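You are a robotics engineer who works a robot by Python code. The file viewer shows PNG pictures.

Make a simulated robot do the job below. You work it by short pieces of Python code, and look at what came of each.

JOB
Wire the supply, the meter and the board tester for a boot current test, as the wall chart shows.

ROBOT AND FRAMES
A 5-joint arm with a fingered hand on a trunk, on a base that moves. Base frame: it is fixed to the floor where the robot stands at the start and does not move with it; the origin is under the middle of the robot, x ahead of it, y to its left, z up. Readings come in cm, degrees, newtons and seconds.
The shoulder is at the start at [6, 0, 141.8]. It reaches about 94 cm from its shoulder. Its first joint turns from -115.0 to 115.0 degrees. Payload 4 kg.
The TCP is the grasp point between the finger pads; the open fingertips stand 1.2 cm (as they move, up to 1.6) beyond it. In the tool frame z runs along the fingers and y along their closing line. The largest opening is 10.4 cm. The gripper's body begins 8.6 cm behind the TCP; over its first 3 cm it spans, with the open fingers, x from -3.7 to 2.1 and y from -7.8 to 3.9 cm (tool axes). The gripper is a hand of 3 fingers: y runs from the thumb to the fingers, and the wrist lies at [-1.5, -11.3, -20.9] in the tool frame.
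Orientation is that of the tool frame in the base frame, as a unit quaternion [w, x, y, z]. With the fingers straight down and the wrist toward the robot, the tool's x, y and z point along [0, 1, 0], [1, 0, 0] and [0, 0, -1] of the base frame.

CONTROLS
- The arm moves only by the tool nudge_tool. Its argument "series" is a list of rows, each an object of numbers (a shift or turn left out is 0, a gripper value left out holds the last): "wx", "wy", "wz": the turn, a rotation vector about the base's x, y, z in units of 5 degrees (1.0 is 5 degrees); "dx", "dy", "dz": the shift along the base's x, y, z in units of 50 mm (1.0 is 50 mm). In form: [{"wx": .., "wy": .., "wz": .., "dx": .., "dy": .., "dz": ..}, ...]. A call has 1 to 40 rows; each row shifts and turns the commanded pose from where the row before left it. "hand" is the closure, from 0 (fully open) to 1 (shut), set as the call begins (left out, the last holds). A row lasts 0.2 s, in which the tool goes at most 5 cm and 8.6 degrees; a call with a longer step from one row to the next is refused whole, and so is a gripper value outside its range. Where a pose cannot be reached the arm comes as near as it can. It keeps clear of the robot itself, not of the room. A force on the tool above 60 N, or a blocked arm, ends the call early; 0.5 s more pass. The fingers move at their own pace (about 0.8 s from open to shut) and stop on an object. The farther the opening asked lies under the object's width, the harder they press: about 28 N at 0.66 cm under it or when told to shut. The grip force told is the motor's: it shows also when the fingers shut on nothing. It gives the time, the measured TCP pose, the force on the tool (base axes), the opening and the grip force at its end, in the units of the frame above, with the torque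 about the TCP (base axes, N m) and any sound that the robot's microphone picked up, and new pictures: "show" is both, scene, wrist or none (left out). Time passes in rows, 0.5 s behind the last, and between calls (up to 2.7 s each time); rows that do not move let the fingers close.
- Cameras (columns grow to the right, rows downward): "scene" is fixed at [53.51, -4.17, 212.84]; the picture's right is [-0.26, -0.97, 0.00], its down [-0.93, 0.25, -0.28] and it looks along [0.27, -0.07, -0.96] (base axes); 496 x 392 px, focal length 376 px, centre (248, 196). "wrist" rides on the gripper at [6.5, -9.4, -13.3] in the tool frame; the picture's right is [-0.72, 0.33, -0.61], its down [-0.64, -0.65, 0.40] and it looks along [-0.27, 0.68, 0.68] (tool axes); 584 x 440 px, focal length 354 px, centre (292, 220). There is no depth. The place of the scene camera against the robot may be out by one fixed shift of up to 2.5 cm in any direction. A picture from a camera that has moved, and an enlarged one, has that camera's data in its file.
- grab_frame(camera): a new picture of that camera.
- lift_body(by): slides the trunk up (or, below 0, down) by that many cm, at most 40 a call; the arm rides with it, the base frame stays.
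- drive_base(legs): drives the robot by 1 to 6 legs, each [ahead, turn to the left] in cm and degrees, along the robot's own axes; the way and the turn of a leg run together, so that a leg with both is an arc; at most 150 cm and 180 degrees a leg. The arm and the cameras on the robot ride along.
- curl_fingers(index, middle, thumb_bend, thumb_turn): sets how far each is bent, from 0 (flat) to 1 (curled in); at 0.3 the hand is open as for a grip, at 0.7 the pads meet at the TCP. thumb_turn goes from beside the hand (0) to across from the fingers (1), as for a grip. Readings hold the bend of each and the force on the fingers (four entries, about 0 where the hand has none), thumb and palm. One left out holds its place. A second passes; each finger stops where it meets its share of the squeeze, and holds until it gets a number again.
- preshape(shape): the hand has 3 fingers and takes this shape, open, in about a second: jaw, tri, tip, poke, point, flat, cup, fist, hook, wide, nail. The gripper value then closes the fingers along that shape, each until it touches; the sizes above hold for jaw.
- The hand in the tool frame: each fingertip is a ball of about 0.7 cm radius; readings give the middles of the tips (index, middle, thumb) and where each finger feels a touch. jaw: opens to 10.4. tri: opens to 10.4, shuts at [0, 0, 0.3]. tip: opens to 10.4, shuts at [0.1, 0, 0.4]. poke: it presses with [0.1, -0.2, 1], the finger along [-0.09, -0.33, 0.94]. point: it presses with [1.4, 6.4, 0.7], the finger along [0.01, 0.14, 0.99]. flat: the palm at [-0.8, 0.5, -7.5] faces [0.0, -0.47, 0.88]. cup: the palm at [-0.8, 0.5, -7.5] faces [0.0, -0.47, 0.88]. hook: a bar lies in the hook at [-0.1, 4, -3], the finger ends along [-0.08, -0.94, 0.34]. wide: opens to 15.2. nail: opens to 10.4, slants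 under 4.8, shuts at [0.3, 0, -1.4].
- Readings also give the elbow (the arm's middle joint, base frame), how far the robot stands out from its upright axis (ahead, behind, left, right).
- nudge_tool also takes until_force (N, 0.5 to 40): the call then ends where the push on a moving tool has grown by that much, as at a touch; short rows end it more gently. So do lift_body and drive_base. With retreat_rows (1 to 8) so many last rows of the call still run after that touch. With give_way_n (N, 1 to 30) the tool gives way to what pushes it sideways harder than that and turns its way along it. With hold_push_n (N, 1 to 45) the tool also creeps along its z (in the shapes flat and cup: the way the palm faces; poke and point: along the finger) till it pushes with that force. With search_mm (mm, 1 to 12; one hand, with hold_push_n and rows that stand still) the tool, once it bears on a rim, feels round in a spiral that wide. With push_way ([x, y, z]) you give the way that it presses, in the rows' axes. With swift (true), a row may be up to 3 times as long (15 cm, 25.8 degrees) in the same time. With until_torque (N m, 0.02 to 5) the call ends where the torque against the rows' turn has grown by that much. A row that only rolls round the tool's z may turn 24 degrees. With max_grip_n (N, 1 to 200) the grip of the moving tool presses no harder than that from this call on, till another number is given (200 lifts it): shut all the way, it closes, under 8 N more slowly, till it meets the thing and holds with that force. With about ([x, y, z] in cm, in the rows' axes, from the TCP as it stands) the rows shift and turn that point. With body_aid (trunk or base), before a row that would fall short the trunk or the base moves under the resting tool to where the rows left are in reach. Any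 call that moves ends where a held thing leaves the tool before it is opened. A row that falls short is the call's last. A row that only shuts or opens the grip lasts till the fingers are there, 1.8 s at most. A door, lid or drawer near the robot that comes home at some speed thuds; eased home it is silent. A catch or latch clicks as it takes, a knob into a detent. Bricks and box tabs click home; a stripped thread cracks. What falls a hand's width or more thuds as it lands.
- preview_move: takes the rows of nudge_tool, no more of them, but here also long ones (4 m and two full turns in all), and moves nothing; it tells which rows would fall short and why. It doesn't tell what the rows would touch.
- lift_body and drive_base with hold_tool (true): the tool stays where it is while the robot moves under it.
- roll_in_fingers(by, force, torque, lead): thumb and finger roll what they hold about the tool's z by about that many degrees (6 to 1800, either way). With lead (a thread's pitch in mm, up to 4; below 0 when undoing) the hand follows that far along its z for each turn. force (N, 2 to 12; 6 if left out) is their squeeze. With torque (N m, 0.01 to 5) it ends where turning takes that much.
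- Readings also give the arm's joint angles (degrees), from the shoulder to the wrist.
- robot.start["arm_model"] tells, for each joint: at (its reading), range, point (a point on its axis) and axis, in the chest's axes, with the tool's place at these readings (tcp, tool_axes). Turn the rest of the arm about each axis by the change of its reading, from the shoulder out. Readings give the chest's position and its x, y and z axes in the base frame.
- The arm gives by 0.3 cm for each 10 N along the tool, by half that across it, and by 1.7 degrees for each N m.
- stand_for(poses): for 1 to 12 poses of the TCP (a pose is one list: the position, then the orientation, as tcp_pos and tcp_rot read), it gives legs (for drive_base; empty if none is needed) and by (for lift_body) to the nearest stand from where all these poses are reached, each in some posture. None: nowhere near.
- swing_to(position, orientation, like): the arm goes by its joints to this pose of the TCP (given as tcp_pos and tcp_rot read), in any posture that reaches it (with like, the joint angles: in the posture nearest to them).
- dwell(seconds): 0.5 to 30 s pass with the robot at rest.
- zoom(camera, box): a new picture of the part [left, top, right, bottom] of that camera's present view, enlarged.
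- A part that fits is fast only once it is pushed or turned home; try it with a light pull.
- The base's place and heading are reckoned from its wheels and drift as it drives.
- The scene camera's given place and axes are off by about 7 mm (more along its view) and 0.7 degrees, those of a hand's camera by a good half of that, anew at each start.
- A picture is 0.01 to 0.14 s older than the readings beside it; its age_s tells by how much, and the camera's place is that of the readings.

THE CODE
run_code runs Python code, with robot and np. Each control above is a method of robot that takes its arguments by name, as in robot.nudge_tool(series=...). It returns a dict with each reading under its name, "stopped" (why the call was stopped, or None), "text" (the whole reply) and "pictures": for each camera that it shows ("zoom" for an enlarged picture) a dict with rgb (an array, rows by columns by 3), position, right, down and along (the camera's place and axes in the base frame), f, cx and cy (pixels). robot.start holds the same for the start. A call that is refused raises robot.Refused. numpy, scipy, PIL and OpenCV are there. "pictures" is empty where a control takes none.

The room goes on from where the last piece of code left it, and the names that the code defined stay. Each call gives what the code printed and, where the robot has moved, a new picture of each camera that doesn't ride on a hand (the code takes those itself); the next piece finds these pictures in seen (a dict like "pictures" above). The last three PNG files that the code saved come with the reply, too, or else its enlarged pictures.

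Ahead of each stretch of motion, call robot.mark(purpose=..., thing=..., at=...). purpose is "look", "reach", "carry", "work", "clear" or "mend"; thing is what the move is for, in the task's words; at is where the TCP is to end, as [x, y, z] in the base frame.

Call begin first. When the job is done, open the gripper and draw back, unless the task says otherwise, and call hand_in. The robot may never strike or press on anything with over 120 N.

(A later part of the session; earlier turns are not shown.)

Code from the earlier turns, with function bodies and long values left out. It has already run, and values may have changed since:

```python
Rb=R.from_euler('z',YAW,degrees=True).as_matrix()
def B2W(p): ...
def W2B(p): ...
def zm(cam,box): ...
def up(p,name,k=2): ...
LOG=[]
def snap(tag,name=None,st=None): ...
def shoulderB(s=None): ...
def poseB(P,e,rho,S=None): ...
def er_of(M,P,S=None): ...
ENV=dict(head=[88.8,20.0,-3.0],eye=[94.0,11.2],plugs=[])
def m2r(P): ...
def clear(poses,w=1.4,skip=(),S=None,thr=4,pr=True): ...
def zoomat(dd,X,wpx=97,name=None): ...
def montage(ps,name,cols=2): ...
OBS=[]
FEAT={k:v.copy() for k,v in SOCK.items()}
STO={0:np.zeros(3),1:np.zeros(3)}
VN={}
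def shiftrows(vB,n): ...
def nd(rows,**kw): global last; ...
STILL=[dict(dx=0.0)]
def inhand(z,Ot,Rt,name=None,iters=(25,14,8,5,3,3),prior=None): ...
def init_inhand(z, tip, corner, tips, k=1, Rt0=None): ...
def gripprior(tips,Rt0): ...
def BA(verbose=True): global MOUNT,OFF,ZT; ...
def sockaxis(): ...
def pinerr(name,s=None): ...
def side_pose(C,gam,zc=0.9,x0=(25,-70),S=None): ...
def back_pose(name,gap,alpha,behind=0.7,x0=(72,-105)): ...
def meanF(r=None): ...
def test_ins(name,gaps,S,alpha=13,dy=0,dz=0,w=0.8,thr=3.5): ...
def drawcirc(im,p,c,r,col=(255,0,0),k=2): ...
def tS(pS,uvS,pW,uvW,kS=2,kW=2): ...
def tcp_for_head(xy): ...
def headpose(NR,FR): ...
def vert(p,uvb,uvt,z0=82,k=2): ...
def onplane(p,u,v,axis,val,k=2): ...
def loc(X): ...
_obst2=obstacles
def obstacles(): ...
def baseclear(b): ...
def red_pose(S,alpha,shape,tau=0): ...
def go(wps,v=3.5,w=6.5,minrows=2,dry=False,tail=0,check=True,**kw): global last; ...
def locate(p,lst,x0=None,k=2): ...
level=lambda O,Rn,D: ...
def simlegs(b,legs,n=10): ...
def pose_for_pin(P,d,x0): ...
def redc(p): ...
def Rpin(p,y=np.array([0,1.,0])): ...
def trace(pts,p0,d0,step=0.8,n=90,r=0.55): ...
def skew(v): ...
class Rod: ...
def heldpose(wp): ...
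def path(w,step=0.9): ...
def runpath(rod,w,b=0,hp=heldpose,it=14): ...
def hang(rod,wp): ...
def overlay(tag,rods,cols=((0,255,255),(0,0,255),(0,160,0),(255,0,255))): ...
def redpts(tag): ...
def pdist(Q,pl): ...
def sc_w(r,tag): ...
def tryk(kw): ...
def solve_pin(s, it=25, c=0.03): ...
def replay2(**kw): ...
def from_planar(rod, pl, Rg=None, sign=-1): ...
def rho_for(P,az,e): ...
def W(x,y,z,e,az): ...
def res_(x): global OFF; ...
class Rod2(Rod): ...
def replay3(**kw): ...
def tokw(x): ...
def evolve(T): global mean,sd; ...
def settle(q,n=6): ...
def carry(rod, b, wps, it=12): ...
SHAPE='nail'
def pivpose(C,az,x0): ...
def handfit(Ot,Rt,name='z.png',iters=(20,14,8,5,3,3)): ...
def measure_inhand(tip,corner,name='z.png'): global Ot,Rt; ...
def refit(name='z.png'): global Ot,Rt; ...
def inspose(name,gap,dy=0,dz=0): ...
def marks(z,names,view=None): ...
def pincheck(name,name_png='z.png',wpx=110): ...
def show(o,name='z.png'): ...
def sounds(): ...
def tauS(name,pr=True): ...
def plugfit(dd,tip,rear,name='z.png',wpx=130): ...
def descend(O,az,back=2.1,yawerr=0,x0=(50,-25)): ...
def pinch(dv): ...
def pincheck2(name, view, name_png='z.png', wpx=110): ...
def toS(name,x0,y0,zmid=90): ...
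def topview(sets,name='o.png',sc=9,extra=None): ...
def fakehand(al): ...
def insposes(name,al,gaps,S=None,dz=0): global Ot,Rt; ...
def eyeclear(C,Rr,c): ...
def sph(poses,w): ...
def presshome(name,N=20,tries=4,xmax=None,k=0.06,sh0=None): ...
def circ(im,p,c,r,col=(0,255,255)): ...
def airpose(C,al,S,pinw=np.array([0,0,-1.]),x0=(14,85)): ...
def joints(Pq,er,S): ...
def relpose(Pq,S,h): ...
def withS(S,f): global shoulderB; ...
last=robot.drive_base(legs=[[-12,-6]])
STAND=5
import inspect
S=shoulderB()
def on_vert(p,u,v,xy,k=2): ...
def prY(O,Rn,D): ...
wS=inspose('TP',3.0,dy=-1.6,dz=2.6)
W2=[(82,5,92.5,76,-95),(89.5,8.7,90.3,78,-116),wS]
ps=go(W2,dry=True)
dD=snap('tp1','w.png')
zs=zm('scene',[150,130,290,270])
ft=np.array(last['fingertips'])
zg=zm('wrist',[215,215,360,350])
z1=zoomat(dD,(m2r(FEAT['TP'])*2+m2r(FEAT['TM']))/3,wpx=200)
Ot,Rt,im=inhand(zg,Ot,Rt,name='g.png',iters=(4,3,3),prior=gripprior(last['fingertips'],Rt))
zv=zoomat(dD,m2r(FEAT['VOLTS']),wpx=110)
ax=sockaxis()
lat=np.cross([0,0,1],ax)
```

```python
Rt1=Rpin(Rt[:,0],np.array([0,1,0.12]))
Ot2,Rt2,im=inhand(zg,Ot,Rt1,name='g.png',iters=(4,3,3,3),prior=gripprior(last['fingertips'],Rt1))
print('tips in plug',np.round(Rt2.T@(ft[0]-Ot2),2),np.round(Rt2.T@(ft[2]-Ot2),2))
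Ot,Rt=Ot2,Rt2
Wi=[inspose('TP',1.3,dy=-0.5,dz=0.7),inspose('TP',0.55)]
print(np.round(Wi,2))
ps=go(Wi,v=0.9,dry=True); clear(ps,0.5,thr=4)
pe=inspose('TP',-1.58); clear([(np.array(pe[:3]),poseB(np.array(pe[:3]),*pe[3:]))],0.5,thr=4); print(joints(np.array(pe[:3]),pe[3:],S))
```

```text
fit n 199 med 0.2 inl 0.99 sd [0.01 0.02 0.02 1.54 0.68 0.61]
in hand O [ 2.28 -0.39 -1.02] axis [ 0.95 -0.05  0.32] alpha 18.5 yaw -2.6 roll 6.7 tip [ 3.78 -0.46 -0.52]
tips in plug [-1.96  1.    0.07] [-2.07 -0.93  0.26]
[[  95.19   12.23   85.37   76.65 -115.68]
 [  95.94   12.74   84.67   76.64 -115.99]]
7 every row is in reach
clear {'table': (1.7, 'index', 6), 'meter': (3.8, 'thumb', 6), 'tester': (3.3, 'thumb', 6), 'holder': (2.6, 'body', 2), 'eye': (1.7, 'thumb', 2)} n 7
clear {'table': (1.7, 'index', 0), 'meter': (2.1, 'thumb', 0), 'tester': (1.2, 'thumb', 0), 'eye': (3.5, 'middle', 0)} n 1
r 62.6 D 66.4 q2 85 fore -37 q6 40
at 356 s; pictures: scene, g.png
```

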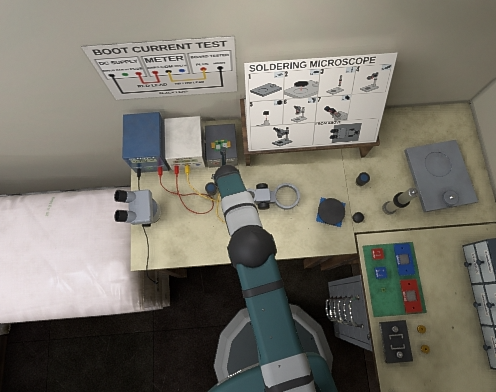

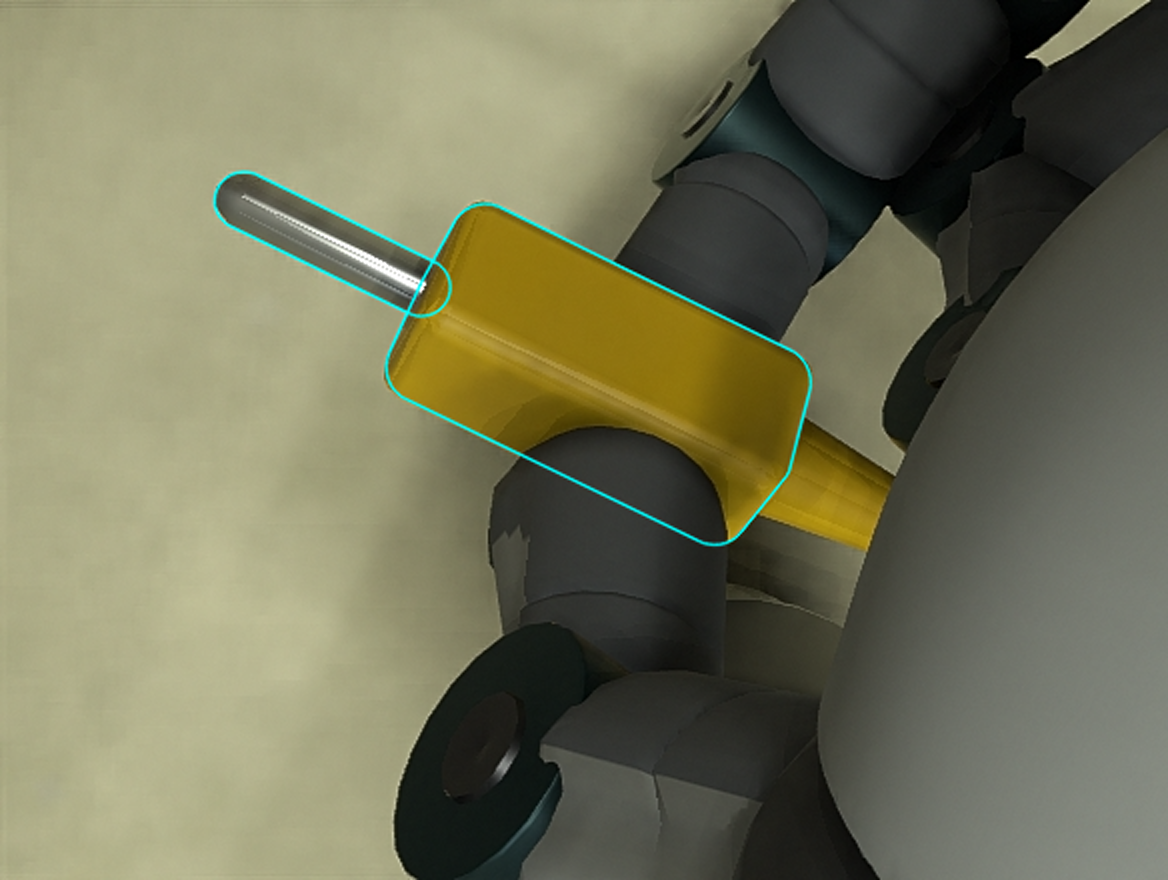

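```python
go(Wi,v=0.9,tail=2)
e_=pinerr('TP'); zc=pincheck2('TP','tp2','z.png'); up(LOG[-1]['pic'],'w.png')
```

```text
t 357.8 stop None P [95.97 12.63 84.43] er [  76.5 -115.8] F [-0.47 -0.19 -0.2 ] T [-0.04 -0.01 -0.02] w 0.38 g 28.3 q [2.6, 81.3, 0.0, 56.7, 0.0, 28.5, 115.8] Sz 129.03
   err [ 0.04 -0.11 -0.24] [ 0.04 -0.12  0.06]
    mean force: [0.39, 0.07, -0.1] | finger forces: [25.9, 0.1, 0.1, 0.1, 25.8, 0.0] | touch: [[0.43, 0.38, -1.51], -, [0.37, -0.91, -1.53]] | joints allow a turn about the tool's z of: [0.0, 0.0]
pin: depth -0.51 lat -0.11 up -0.23 | axis lat 0.1 up 0.1
at 358 s; pictures: scene, z.png, w.png
```

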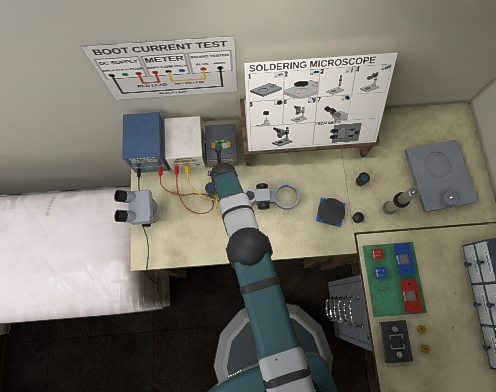

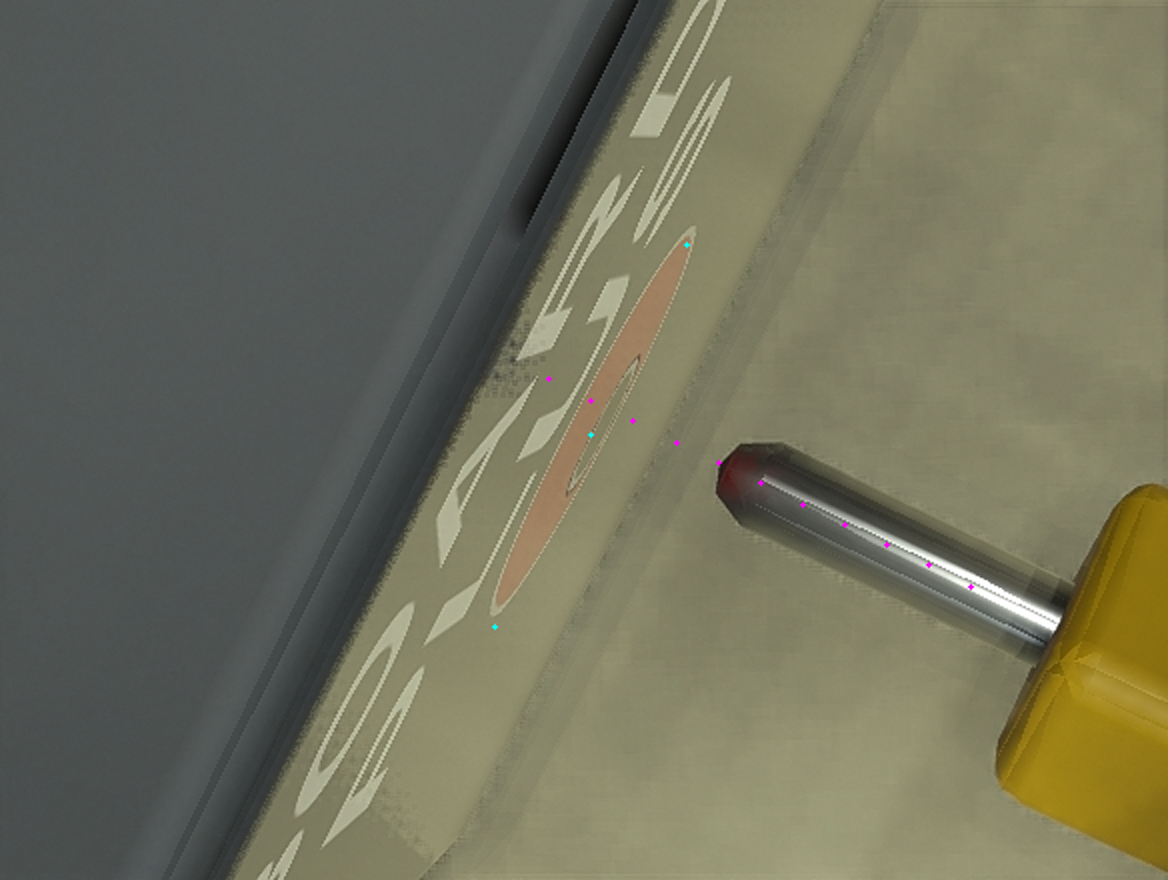

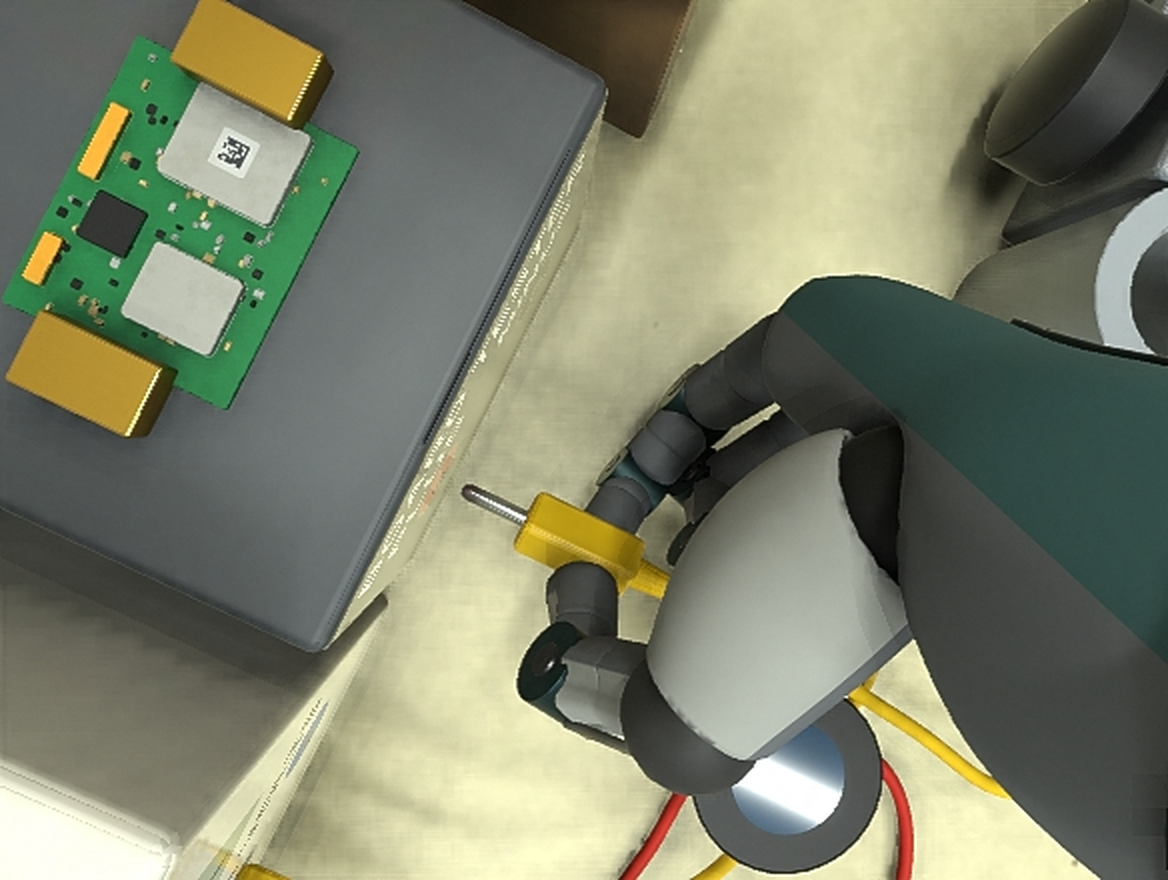

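```python
robot.mark(purpose='work',thing='yellow lead plug into board tester PLUS',at=list(B2W(np.array(inspose('TP',-1.58)[:3]))))
nd(shiftrows(ax*0.2+lat*0.03+np.array([0,0,0.2]),2)+STILL+shiftrows(ax*1.1,6),until_force=6.5)
e_=pinerr('TP'); tauS('TP'); zc=pincheck2('TP','tp3','z.png')
```

```text
t 360.0 stop None P [97.02 12.65 84.53] er [  76.5 -115.7] F [-3.73  0.93  0.3 ] T [-0.04 -0.04  0.01] w 0.38 g 28.2 q [2.8, 83.3, 0.0, 51.9, 0.0, 31.3, 115.6] Sz 129.03
    finger forces: [26.1, 0.1, 0.0, 0.1, 26.6, 0.1] | touch: [[0.37, 0.31, -1.41], -, [0.24, -0.78, -1.54]] | joints allow a turn about the tool's z of: [0.0, 0.0]
pin: depth 0.53 lat -0.09 up -0.13 | axis lat 0.0 up 0.1
F [-3.7  0.9  0.3] moment at socket [-2.6  3.1  0.9] want dF(lat,up) [ 0.3 -0.9]
at 360 s; pictures: scene, z.png
```

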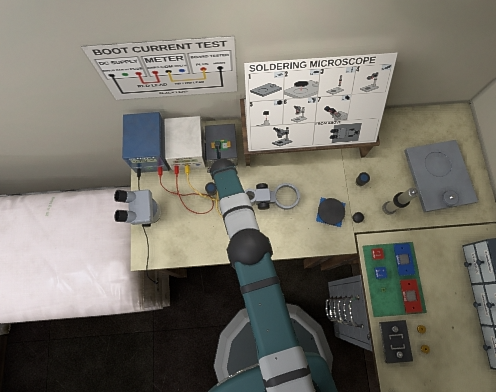

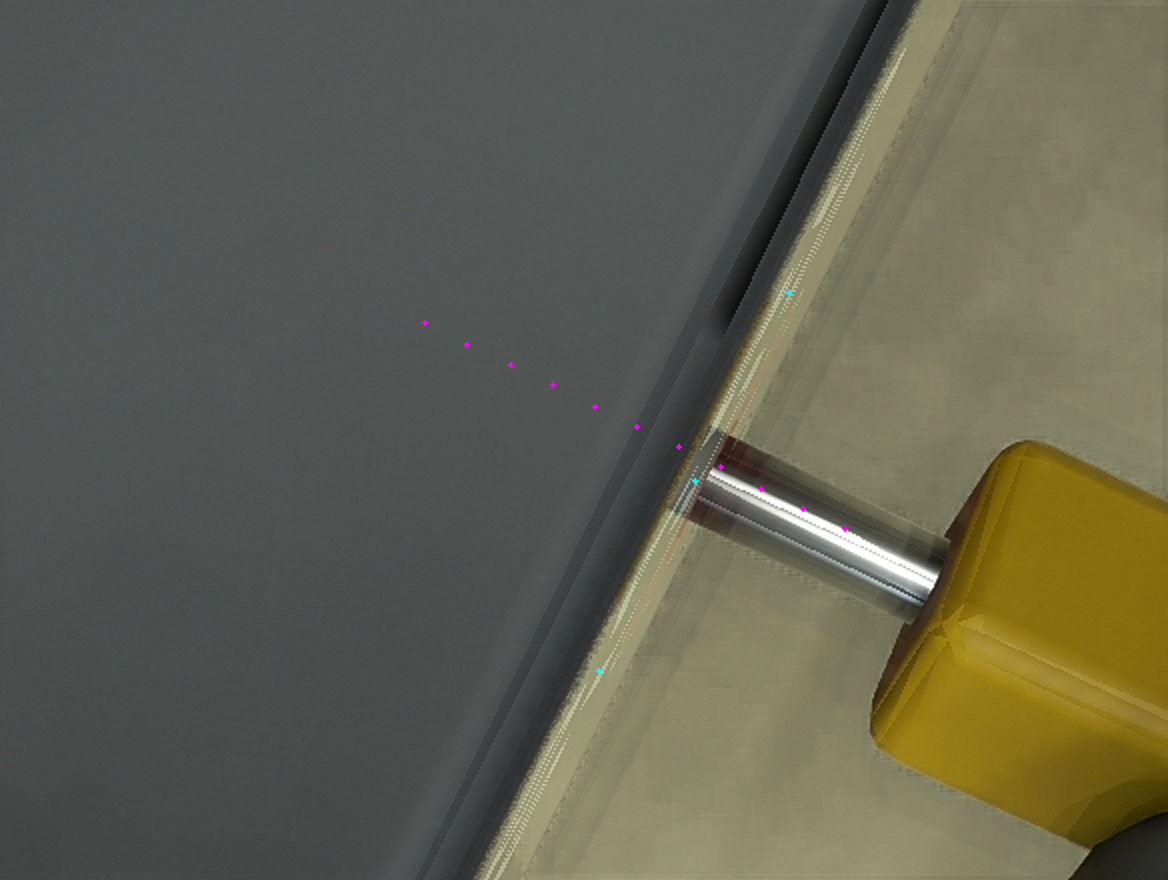

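```python
nd(STILL*3,hand=1,max_grip_n=32)
ok=presshome('TP',N=20,tries=3,xmax=98.8,sh0=lat*0.1+np.array([0,0,0.12]))
e_=pinerr('TP'); print(ok, last['fingertips']); zg=zm('wrist',[215,215,360,350]); up(zg,'g.png')
```

```text
t 360.6 stop None P [97.02 12.63 84.53] er [  76.5 -115.7] F [-3.67 -0.48  0.4 ] T [ 0.04 -0.08 -0.04] w 0.38 g 28.4 q [2.8, 83.3, 0.0, 51.9, 0.0, 31.3, 115.6] Sz 129.03
    mean force: [-3.64, 0.98, 0.57] | finger forces: [26.1, 0.0, 0.0, 0.0, 26.9, 0.0] | touch: [[0.43, 0.3, -1.39], -, [0.32, -0.93, -1.59]] | joints allow a turn about the tool's z of: [0.0, 0.0]
t 362.4 stop None P [97.89 12.55 84.57] er [  76.6 -115.8] F [-17.21   0.64   0.7 ] T [ 0.01 -0.2  -0.2 ] w 0.48 g 28.2 q [2.9, 85.5, 0.0, 47.2, 0.0, 34.0, 115.7] Sz 128.87
    mean force: [-16.79, 3.12, 1.06] | finger forces: [27.5, 0.1, 0.0, 0.0, 28.5, 0.1] | touch: [[0.42, 0.46, -1.37], -, [0.22, -0.74, -1.51]] | joints allow a turn about the tool's z of: [0.0, 0.0]
F [-17.2   0.6   0.7] moment at socket [ 2.2  8.4 -9.6] want dF(lat,up) [-3.9 -3.4]
t 363.8 stop None P [98.42 12.71 84.71] er [  76.7 -115.9] F [-19.36  -3.62   0.9 ] T [ 0.05 -0.16 -0.2 ] w 0.49 g 27.6 q [2.9, 86.7, 0.0, 44.3, 0.0, 35.9, 115.9] Sz 128.87
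    mean force: [-17.25, -0.48, -0.49] | finger forces: [31.0, 0.0, 0.0, 0.1, 28.3, 0.0] | touch: [[0.29, 0.42, -1.51], -, [0.06, -0.85, -1.62]] | joints allow a turn about the tool's z of: [0.0, 0.0] | heard: snap
F [-19.4  -3.6   0.9] moment at socket [ 0.7 12.9  3.7] want dF(lat,up) [ 1.9 -6.6]
SNAP
pin: depth 1.93 lat -0.06 up 0.04 | axis lat -0.4 up -0.0
True [[0.41, 0.81, -1.4], [-0.8, -0.31, -5.77], [0.09, -1.24, -1.63]]
at 364 s; pictures: scene, g.png
```

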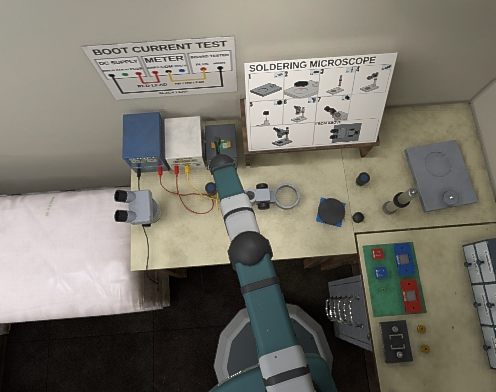

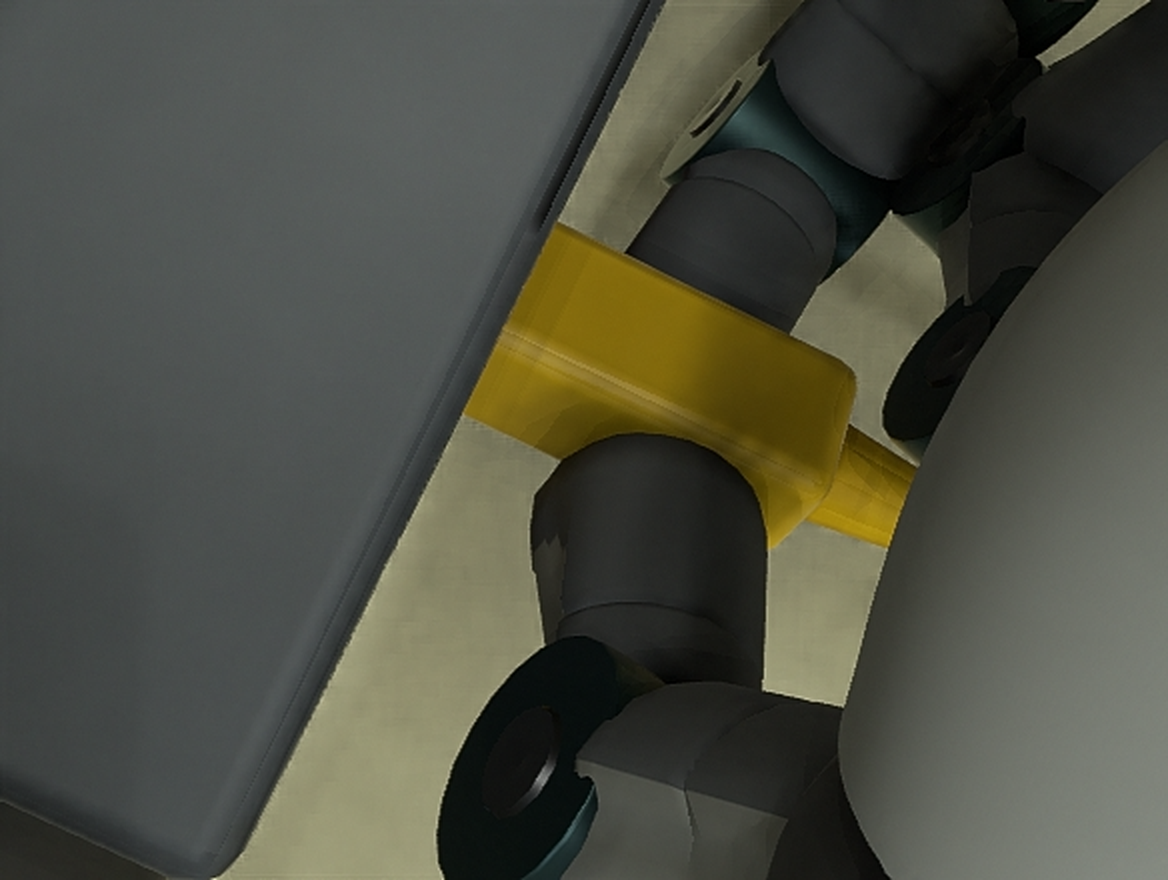

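```python
nd(shiftrows(-ax*0.75,2)+STILL*2); e_=pinerr('TP')
```

```text
t 364.7 stop None P [98.26 12.73 84.81] er [  76.6 -115.8] F [-2.6  -4.05 -2.4 ] T [ 0.06  0.01 -0.1 ] w 0.41 g 27.7 q [2.8, 85.3, 0.0, 46.9, 0.0, 34.4, 115.8] Sz 128.99
    mean force: [-3.6, -3.35, -2.75] | finger forces: [30.4, 0.0, 0.0, 0.0, 25.5, 0.0] | touch: [[0.35, 0.43, -1.41], -, [0.19, -0.63, -1.63]] | joints allow a turn about the tool's z of: [0.0, 0.0]
pin: depth 1.77 lat -0.02 up 0.14 | axis lat -0.2 up 0.0
at 365 s; pictures: scene
```

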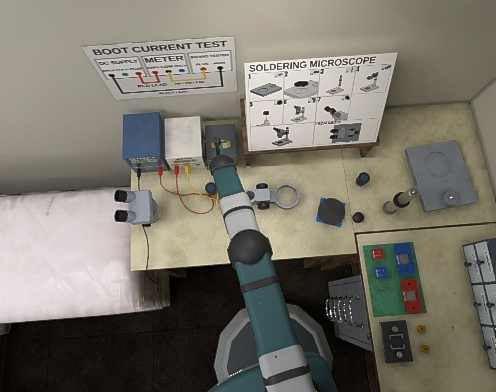

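```python
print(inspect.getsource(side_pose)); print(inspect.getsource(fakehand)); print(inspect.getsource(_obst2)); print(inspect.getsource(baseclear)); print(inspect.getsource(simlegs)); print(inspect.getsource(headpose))
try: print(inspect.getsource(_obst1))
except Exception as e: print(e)
for Sx in ([29.2,-4.2,129],[29.2,-4.2,118],[30,8,118],[27,20,116],[30,20,116]):
    for al in (12,17,22):
        def f():
            ps=insposes('TM',al,[2.5,0.5,-1.9]); er=er_of(ps[-1][1],ps[-1][0],np.array(Sx)); 
            print(Sx,al,np.round(er),joints(ps[-1][0],er,np.array(Sx)),clear(ps,0.5,S=np.array(Sx),thr=1.6,pr=False))
        withS(Sx,f)
```

```text
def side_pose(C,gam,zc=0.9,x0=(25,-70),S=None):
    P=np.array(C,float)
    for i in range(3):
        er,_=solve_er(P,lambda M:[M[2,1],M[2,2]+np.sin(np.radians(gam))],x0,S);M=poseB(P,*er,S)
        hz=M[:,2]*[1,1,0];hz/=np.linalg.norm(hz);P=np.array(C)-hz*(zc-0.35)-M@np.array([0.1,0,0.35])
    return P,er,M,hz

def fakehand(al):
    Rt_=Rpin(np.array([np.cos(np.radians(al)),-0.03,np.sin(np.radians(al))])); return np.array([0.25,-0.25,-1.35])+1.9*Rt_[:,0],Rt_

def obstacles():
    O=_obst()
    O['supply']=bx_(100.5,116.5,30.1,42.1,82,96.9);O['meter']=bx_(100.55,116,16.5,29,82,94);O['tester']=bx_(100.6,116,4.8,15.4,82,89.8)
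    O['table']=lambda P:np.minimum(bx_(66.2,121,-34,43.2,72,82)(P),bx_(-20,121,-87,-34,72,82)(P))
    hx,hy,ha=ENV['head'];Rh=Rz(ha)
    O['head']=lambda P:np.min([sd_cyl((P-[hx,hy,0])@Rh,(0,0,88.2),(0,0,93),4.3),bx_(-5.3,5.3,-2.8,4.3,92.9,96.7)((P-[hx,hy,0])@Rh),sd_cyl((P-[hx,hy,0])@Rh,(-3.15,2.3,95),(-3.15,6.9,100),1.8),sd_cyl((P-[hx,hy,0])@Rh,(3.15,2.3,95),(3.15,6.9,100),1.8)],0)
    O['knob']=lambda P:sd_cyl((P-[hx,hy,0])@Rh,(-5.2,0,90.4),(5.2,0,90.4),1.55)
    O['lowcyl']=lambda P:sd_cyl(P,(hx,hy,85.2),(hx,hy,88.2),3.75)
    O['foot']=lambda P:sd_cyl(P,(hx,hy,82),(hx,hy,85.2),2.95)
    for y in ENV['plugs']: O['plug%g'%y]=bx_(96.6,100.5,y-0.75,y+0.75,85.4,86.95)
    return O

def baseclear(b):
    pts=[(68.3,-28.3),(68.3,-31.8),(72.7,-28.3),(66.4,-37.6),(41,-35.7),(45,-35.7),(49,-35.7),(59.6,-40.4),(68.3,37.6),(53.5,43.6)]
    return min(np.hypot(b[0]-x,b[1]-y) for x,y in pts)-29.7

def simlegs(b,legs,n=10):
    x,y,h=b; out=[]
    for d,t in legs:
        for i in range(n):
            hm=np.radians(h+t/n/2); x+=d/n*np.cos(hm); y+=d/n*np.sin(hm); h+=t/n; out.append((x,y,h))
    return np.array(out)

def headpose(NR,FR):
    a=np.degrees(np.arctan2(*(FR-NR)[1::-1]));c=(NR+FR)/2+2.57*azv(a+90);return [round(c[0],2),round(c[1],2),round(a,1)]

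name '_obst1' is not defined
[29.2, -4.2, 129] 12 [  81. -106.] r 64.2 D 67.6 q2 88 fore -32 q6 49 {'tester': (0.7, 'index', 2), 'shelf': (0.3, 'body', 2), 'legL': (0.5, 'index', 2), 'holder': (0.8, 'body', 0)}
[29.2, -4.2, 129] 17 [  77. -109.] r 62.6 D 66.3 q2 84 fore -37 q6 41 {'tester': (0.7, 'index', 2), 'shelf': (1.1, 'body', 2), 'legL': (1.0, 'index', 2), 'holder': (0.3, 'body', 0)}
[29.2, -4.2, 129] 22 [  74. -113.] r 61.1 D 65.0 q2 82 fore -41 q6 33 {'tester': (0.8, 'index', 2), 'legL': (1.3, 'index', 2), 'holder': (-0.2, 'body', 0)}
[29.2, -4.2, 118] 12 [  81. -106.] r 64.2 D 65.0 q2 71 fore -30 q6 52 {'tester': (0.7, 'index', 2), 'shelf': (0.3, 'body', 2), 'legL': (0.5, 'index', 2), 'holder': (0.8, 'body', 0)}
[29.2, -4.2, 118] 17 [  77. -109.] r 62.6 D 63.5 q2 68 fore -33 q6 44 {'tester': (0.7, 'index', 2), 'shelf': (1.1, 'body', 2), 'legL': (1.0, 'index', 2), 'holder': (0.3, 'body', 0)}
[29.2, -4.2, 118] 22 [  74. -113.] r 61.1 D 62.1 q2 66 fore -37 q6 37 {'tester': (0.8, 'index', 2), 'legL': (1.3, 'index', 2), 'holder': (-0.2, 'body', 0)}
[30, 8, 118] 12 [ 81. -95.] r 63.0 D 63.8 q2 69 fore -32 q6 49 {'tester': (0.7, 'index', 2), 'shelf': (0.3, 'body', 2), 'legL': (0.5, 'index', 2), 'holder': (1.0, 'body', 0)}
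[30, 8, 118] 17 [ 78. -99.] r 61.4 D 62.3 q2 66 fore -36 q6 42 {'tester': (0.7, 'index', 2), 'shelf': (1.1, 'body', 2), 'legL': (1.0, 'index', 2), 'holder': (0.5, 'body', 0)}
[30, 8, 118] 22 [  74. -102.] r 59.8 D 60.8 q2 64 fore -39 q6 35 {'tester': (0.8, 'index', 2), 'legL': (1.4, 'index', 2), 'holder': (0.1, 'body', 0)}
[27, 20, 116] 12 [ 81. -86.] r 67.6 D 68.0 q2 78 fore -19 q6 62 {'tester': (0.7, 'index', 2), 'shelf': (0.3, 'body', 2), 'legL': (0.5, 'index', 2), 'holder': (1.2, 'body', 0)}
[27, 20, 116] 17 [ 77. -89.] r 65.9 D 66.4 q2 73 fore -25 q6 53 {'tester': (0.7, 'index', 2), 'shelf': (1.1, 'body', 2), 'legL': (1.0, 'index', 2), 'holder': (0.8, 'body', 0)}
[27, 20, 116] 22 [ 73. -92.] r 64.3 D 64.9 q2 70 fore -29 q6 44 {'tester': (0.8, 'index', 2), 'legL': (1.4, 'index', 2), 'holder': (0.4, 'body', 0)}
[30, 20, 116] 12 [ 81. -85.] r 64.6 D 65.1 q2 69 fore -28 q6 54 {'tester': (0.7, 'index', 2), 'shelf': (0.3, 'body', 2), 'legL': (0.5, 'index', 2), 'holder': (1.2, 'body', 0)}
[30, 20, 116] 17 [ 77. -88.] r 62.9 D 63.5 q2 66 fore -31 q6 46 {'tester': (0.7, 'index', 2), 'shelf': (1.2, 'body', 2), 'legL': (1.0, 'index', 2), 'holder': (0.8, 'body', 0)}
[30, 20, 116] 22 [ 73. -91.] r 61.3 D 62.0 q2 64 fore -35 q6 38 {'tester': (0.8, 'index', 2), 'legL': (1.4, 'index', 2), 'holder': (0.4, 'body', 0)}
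at 365 s; pictures: none, as the robot has not moved
```

```python
ENV['plugs']=[39.8,32.2,26.4,22.6,12.4]
sv=SHAPE; head0=list(ENV['head'])
for Sx in ([29.2,-4.2,129],[27,20,129]):
  for shp in ('nail','jaw'):
    SHAPE=shp
    for zc in (1.1,0.5,0.0):
      for hp in (head0,[88.3,28.8,1.0]):
        ENV['head']=hp; c=m2r([hp[0],hp[1],85.9])
        Pq,er,Mq,hz=side_pose(c,15,zc,S=np.array(Sx))
        print(Sx[:2],shp,zc,hp[:2],np.round(er),'z az %.0f'%np.degrees(np.arctan2(hz[1],hz[0])),clear([(Pq,Mq)],7.5,S=np.array(Sx),thr=1.5,pr=False))
SHAPE=sv; ENV['head']=head0
for d in LOG:
    P_=W2B(d['pos']); 
    if P_[2]<89 and 20<P_[1]<40 and P_[0]<92: print(d['tag'],P_.round(1),d['base'],(Rb.T@d['rot'])[:,2].round(2))
```

```text
[29.2, -4.2] nail 1.1 [84.13, 35.89] [ 12. -81.] z az 70 {'head': (0.3, 'index', 0), 'foot': (0.9, 'thumb', 0), 'lowcyl': (-0.1, 'index', 0)}
[29.2, -4.2] nail 1.1 [88.3, 28.8] [ 12. -81.] z az 63 {'head': (0.3, 'index', 0), 'foot': (0.9, 'thumb', 0), 'knob': (1.4, 'thumb', 0), 'lowcyl': (-0.1, 'index', 0)}
[29.2, -4.2] nail 0.5 [84.13, 35.89] [ 12. -81.] z az 71 {'head': (0.0, 'index', 0), 'foot': (0.5, 'middle', 0), 'knob': (1.4, 'thumb', 0), 'lowcyl': (-0.5, 'middle', 0)}
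[29.2, -4.2] nail 0.5 [88.3, 28.8] [ 12. -81.] z az 64 {'head': (0.0, 'index', 0), 'foot': (0.5, 'middle', 0), 'knob': (1.2, 'thumb', 0), 'lowcyl': (-0.5, 'middle', 0)}
[29.2, -4.2] nail 0.0 [84.13, 35.89] [ 12. -81.] z az 71 {'head': (-0.2, 'index', 0), 'foot': (0.1, 'middle', 0), 'knob': (1.3, 'thumb', 0), 'lowcyl': (-1.0, 'middle', 0)}
[29.2, -4.2] nail 0.0 [88.3, 28.8] [ 12. -81.] z az 64 {'head': (-0.2, 'index', 0), 'foot': (0.1, 'middle', 0), 'knob': (1.1, 'thumb', 0), 'lowcyl': (-1.0, 'middle', 0)}
[29.2, -4.2] jaw 1.1 [84.13, 35.89] [ 12. -81.] z az 70 {'head': (0.2, 'index', 0), 'foot': (0.8, 'middle', 0), 'lowcyl': (-0.2, 'index', 0)}
[29.2, -4.2] jaw 1.1 [88.3, 28.8] [ 12. -81.] z az 63 {'head': (0.2, 'index', 0), 'foot': (0.8, 'middle', 0), 'knob': (1.4, 'thumb', 0), 'lowcyl': (-0.2, 'index', 0)}
[29.2, -4.2] jaw 0.5 [84.13, 35.89] [ 12. -81.] z az 71 {'head': (-0.1, 'index', 0), 'foot': (0.6, 'middle', 0), 'knob': (1.4, 'thumb', 0), 'lowcyl': (-0.4, 'index', 0)}
[29.2, -4.2] jaw 0.5 [88.3, 28.8] [ 12. -81.] z az 64 {'head': (-0.1, 'index', 0), 'foot': (0.6, 'middle', 0), 'knob': (1.2, 'thumb', 0), 'lowcyl': (-0.4, 'index', 0)}
[29.2, -4.2] jaw 0.0 [84.13, 35.89] [ 12. -81.] z az 71 {'head': (-0.3, 'index', 0), 'foot': (0.3, 'middle', 0), 'knob': (1.3, 'thumb', 0), 'lowcyl': (-0.6, 'index', 0)}
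[29.2, -4.2] jaw 0.0 [88.3, 28.8] [ 12. -81.] z az 64 {'head': (-0.3, 'index', 0), 'foot': (0.3, 'middle', 0), 'knob': (1.1, 'thumb', 0), 'lowcyl': (-0.6, 'index', 0)}
[27, 20] nail 1.1 [84.13, 35.89] [ 12. -81.] z az 49 {'head': (0.3, 'index', 0), 'foot': (0.9, 'thumb', 0), 'knob': (1.2, 'thumb', 0), 'lowcyl': (-0.1, 'index', 0)}
[27, 20] nail 1.1 [88.3, 28.8] [ 12. -81.] z az 42 {'head': (0.3, 'index', 0), 'foot': (0.9, 'thumb', 0), 'knob': (1.0, 'thenar', 0), 'lowcyl': (-0.1, 'index', 0)}
[27, 20] nail 0.5 [84.13, 35.89] [ 12. -81.] z az 49 {'head': (0.0, 'index', 0), 'foot': (0.5, 'middle', 0), 'knob': (0.9, 'thenar', 0), 'lowcyl': (-0.5, 'middle', 0)}
[27, 20] nail 0.5 [88.3, 28.8] [ 12. -81.] z az 42 {'head': (0.0, 'index', 0), 'foot': (0.5, 'middle', 0), 'knob': (0.6, 'thenar', 0), 'lowcyl': (-0.5, 'middle', 0)}
[27, 20] nail 0.0 [84.13, 35.89] [ 12. -81.] z az 50 {'head': (-0.2, 'index', 0), 'foot': (0.1, 'middle', 0), 'knob': (0.6, 'thenar', 0), 'lowcyl': (-1.0, 'middle', 0)}
[27, 20] nail 0.0 [88.3, 28.8] [ 12. -81.] z az 42 {'head': (-0.2, 'index', 0), 'foot': (0.1, 'middle', 0), 'knob': (0.3, 'thenar', 0), 'lowcyl': (-1.0, 'middle', 0)}
[27, 20] jaw 1.1 [84.13, 35.89] [ 12. -81.] z az 49 {'head': (0.2, 'index', 0), 'foot': (0.8, 'middle', 0), 'knob': (1.2, 'thumb', 0), 'lowcyl': (-0.2, 'index', 0)}
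[27, 20] jaw 1.1 [88.3, 28.8] [ 12. -81.] z az 42 {'head': (0.2, 'index', 0), 'foot': (0.8, 'middle', 0), 'knob': (1.0, 'thenar', 0), 'lowcyl': (-0.2, 'index', 0)}
[27, 20] jaw 0.5 [84.13, 35.89] [ 12. -81.] z az 49 {'head': (-0.1, 'index', 0), 'foot': (0.6, 'middle', 0), 'knob': (0.9, 'thenar', 0), 'lowcyl': (-0.4, 'index', 0)}
[27, 20] jaw 0.5 [88.3, 28.8] [ 12. -81.] z az 42 {'head': (-0.1, 'index', 0), 'foot': (0.6, 'middle', 0), 'knob': (0.6, 'thenar', 0), 'lowcyl': (-0.4, 'index', 0)}
[27, 20] jaw 0.0 [84.13, 35.89] [ 12. -81.] z az 50 {'head': (-0.3, 'index', 0), 'foot': (0.3, 'middle', 0), 'knob': (0.6, 'thenar', 0), 'lowcyl': (-0.6, 'index', 0)}
[27, 20] jaw 0.0 [88.3, 28.8] [ 12. -81.] z az 42 {'head': (-0.3, 'index', 0), 'foot': (0.3, 'middle', 0), 'knob': (0.3, 'thenar', 0), 'lowcyl': (-0.6, 'index', 0)}
B1_pre [79.1 34.4 83.5] [32.36, 15.11, 43.4] [ 0.05  0.19 -0.98]
B1_grip [79.3 34.4 83.4] [32.36, 15.11, 43.4] [ 0.06  0.19 -0.98]
B1_lift [79.6 38.1 87.4] [32.36, 15.11, 43.4] [ 0.01  0.21 -0.98]
nail [79.6 38.1 87.4] [32.36, 15.11, 43.4] [ 0.01  0.21 -0.98]
B1_pre2 [79.3 39.8 81.9] [32.36, 15.11, 43.4] [ 0.    0.21 -0.98]
B1_grip2 [78.7 39.7 81.3] [32.36, 15.11, 43.4] [ 0.    0.21 -0.98]
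B1_lift2 [78.7 39.7 84.3] [32.36, 15.11, 43.4] [-0.    0.21 -0.98]
atSlide [86.7 20.8 85.9] [32.36, 15.11, 43.4] [ 0.84  0.48 -0.26]
gripSlide [86.7 20.7 85.8] [32.36, 15.11, 43.4] [ 0.84  0.47 -0.26]
slide1 [86.1 23.8 85.8] [32.36, 15.11, 43.4] [ 0.82  0.51 -0.25]
slide2 [81.6 35.1 85.8] [32.36, 15.11, 43.5] [ 0.69  0.68 -0.26]
lay5 [70.8 22.8 84.1] [33.55, -8.45, 10.7] [ 0.44 -0.2  -0.88]
pG [72.7 21.4 82.2] [33.55, -8.45, 10.7] [ 0.38 -0.18 -0.91]
pG2 [72.7 21.4 82.2] [33.55, -8.45, 10.7] [ 0.38 -0.18 -0.91]
r2 [91.7 27.6 86. ] [33.55, -8.45, 10.7] [ 0.24  0.63 -0.74]
r6 [75.6 29.7 85. ] [33.99, -8.81, 10.3] [-0.07  0.35 -0.93]
at 365 s; pictures: none, as the robot has not moved
```

```python
S=shoulderB()
for gam in (18,24,30):
  for zg_ in (83.2,83.6):
    for zc in (0.6,0.2):
      out=[]
      for hp in (head0,[88.3,28.8,1.0]):
        ENV['head']=hp; c=m2r([hp[0],hp[1],zg_])
        Pq,er,Mq,hz=side_pose(c,gam,zc,S=S)
        out.append(clear([(Pq,Mq)],5.9,S=S,thr=1.6,pr=False))
      print(gam,zg_,zc,np.round(er),'az %.0f'%np.degrees(np.arctan2(hz[1],hz[0])),{k:v[:2] for k,v in out[0].items()},'|',{k:v[:2] for k,v in out[1].items() if out[0].get(k,(9,))[0]-v[0]>0.15})
ENV['head']=head0
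print([ (d['tag'],len(d['zooms'])) for d in LOG])
```

```text
18 83.2 0.6 [ 14. -79.] az 64 {'table': (0.3, 'middle'), 'foot': (-0.1, 'thumb'), 'lowcyl': (-0.0, 'index')} | {}
18 83.2 0.2 [ 14. -79.] az 64 {'table': (0.3, 'middle'), 'foot': (-0.2, 'index'), 'lowcyl': (-0.2, 'index')} | {}
18 83.6 0.6 [ 14. -79.] az 64 {'table': (0.7, 'middle'), 'foot': (-0.1, 'thumb'), 'lowcyl': (-0.3, 'index')} | {}
18 83.6 0.2 [ 14. -79.] az 64 {'table': (0.7, 'middle'), 'head': (1.4, 'index'), 'foot': (-0.2, 'index'), 'lowcyl': (-0.4, 'index')} | {}
24 83.2 0.6 [ 19. -75.] az 65 {'table': (0.3, 'thumb'), 'head': (1.4, 'thenar'), 'foot': (-0.1, 'index'), 'lowcyl': (-0.3, 'index')} | {}
24 83.2 0.2 [ 19. -75.] az 65 {'table': (0.3, 'thumb'), 'head': (1.1, 'thenar'), 'foot': (-0.2, 'index'), 'lowcyl': (-0.5, 'index')} | {}
24 83.6 0.6 [ 19. -75.] az 65 {'table': (0.7, 'thumb'), 'head': (1.1, 'index'), 'foot': (-0.1, 'index'), 'lowcyl': (-0.5, 'index')} | {}
24 83.6 0.2 [ 19. -75.] az 65 {'table': (0.7, 'thumb'), 'head': (0.8, 'thenar'), 'foot': (-0.2, 'index'), 'lowcyl': (-0.6, 'index')} | {}
30 83.2 0.6 [ 24. -71.] az 67 {'table': (0.3, 'thumb'), 'head': (0.7, 'thenar'), 'foot': (-0.1, 'index'), 'lowcyl': (-0.4, 'index')} | {}
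30 83.2 0.2 [ 24. -71.] az 67 {'table': (0.3, 'thumb'), 'head': (0.4, 'thenar'), 'foot': (-0.2, 'index'), 'lowcyl': (-0.7, 'index')} | {}
30 83.6 0.6 [ 24. -71.] az 67 {'table': (0.7, 'thumb'), 'head': (0.5, 'thenar'), 'foot': (-0.1, 'index'), 'lowcyl': (-0.6, 'index')} | {}
30 83.6 0.2 [ 24. -71.] az 67 {'table': (0.7, 'thumb'), 'head': (0.2, 'thenar'), 'foot': (-0.2, 'index'), 'lowcyl': (-0.8, 'index')} | {}
[('standA', 2), ('preHead1', 1), ('atHead', 0), ('gripHead', 0), ('gripHead2', 0), ('liftHead', 0), ('liftHead2', 0), ('overPark', 0), ('afterDrop', 0), ('standL', 0), ('B1_hi', 2), ('B1_lo', 2), ('B1_pre', 1), ('B1_grip', 0), ('B1_lift', 2), ('nail', 0), ('B1_pre2', 0), ('B1_grip2', 0), ('B1_lift2', 1), ('B1_ins7', 1), ('B1_ins3', 1), ('B1_ins0', 0), ('B1_in1', 0), ('B1_in2', 0), ('B1_done', 3), ('B1_re', 0), ('B1_done2', 3), ('preSlide', 2), ('atSlide', 0), ('gripSlide', 0), ('slide1', 0), ('slide2', 2), ('standC0', 0), ('red_hi', 1), ('red_lo', 1), ('red_pre', 0), ('red_grip', 0), ('red_lift', 0), ('red_lift2', 0), ('red_lift3', 0), ('red_high', 0), ('red_over', 1), ('red_over2', 0), ('red_over3', 0), ('red_low', 0), ('red_low2', 0), ('lay1', 0), ('lay1b', 1), ('lay2', 0), ('lay3', 0), ('lay3b', 0), ('lay4', 0), ('lay5', 0), ('lay6', 0), ('relG', 0), ('relG2', 2), ('pG', 0), ('pG2', 0), ('r2', 2), ('r3', 0), ('pc', 1), ('r4', 1), ('r5', 1), ('r6', 1), ('r7', 1), ('r8', 2), ('r8b', 1), ('y1', 2), ('y2', 1), ('y3', 1), ('y4', 5), ('e_a', 0), ('e_b', 0), ('e_c', 0), ('e_d', 0), ('s5a', 0), ('s5a', 1), ('ya1', 1), ('ya2', 2), ('yc1', 0), ('tp1', 2), ('tp2', 1), ('tp3', 1)]
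at 365 s; pictures: none, as the robot has not moved
```

```python
L={d['tag']:d for d in LOG}
montage([L[k]['pic'] for k in ('atSlide','gripSlide','slide1','slide2')],'z.png')
print(STO)
for k in ('preSlide','atSlide','gripSlide','slide1','slide2'):
    d=L[k]; P_=W2B(d['pos']); M_=Rb.T@d['rot']; print(k,P_.round(2),M_[:,2].round(2),M_[:,1].round(2))
```

```text
{0: array([-0.22,  0.05,  0.12]), 1: array([0., 0., 0.]), 2: array([-0.49,  1.08,  0.85]), 3: array([-1.05, -0.98, -0.75]), 4: array([-0.68, -0.26,  0.14]), 5: array([-0.73, -0.57,  0.05])}
preSlide [81.72 17.48 86.19] [ 0.88  0.4  -0.26] [ 0.42 -0.91 -0.  ]
atSlide [86.7 20.8 85.9] [ 0.84  0.48 -0.26] [ 0.49 -0.87  0.  ]
gripSlide [86.7  20.74 85.85] [ 0.84  0.47 -0.26] [ 0.49 -0.87  0.  ]
slide1 [86.14 23.82 85.84] [ 0.82  0.51 -0.25] [ 0.53 -0.85  0.01]
slide2 [81.58 35.13 85.81] [ 0.69  0.68 -0.26] [ 0.7  -0.71  0.  ]
at 365 s; pictures: z.png
```

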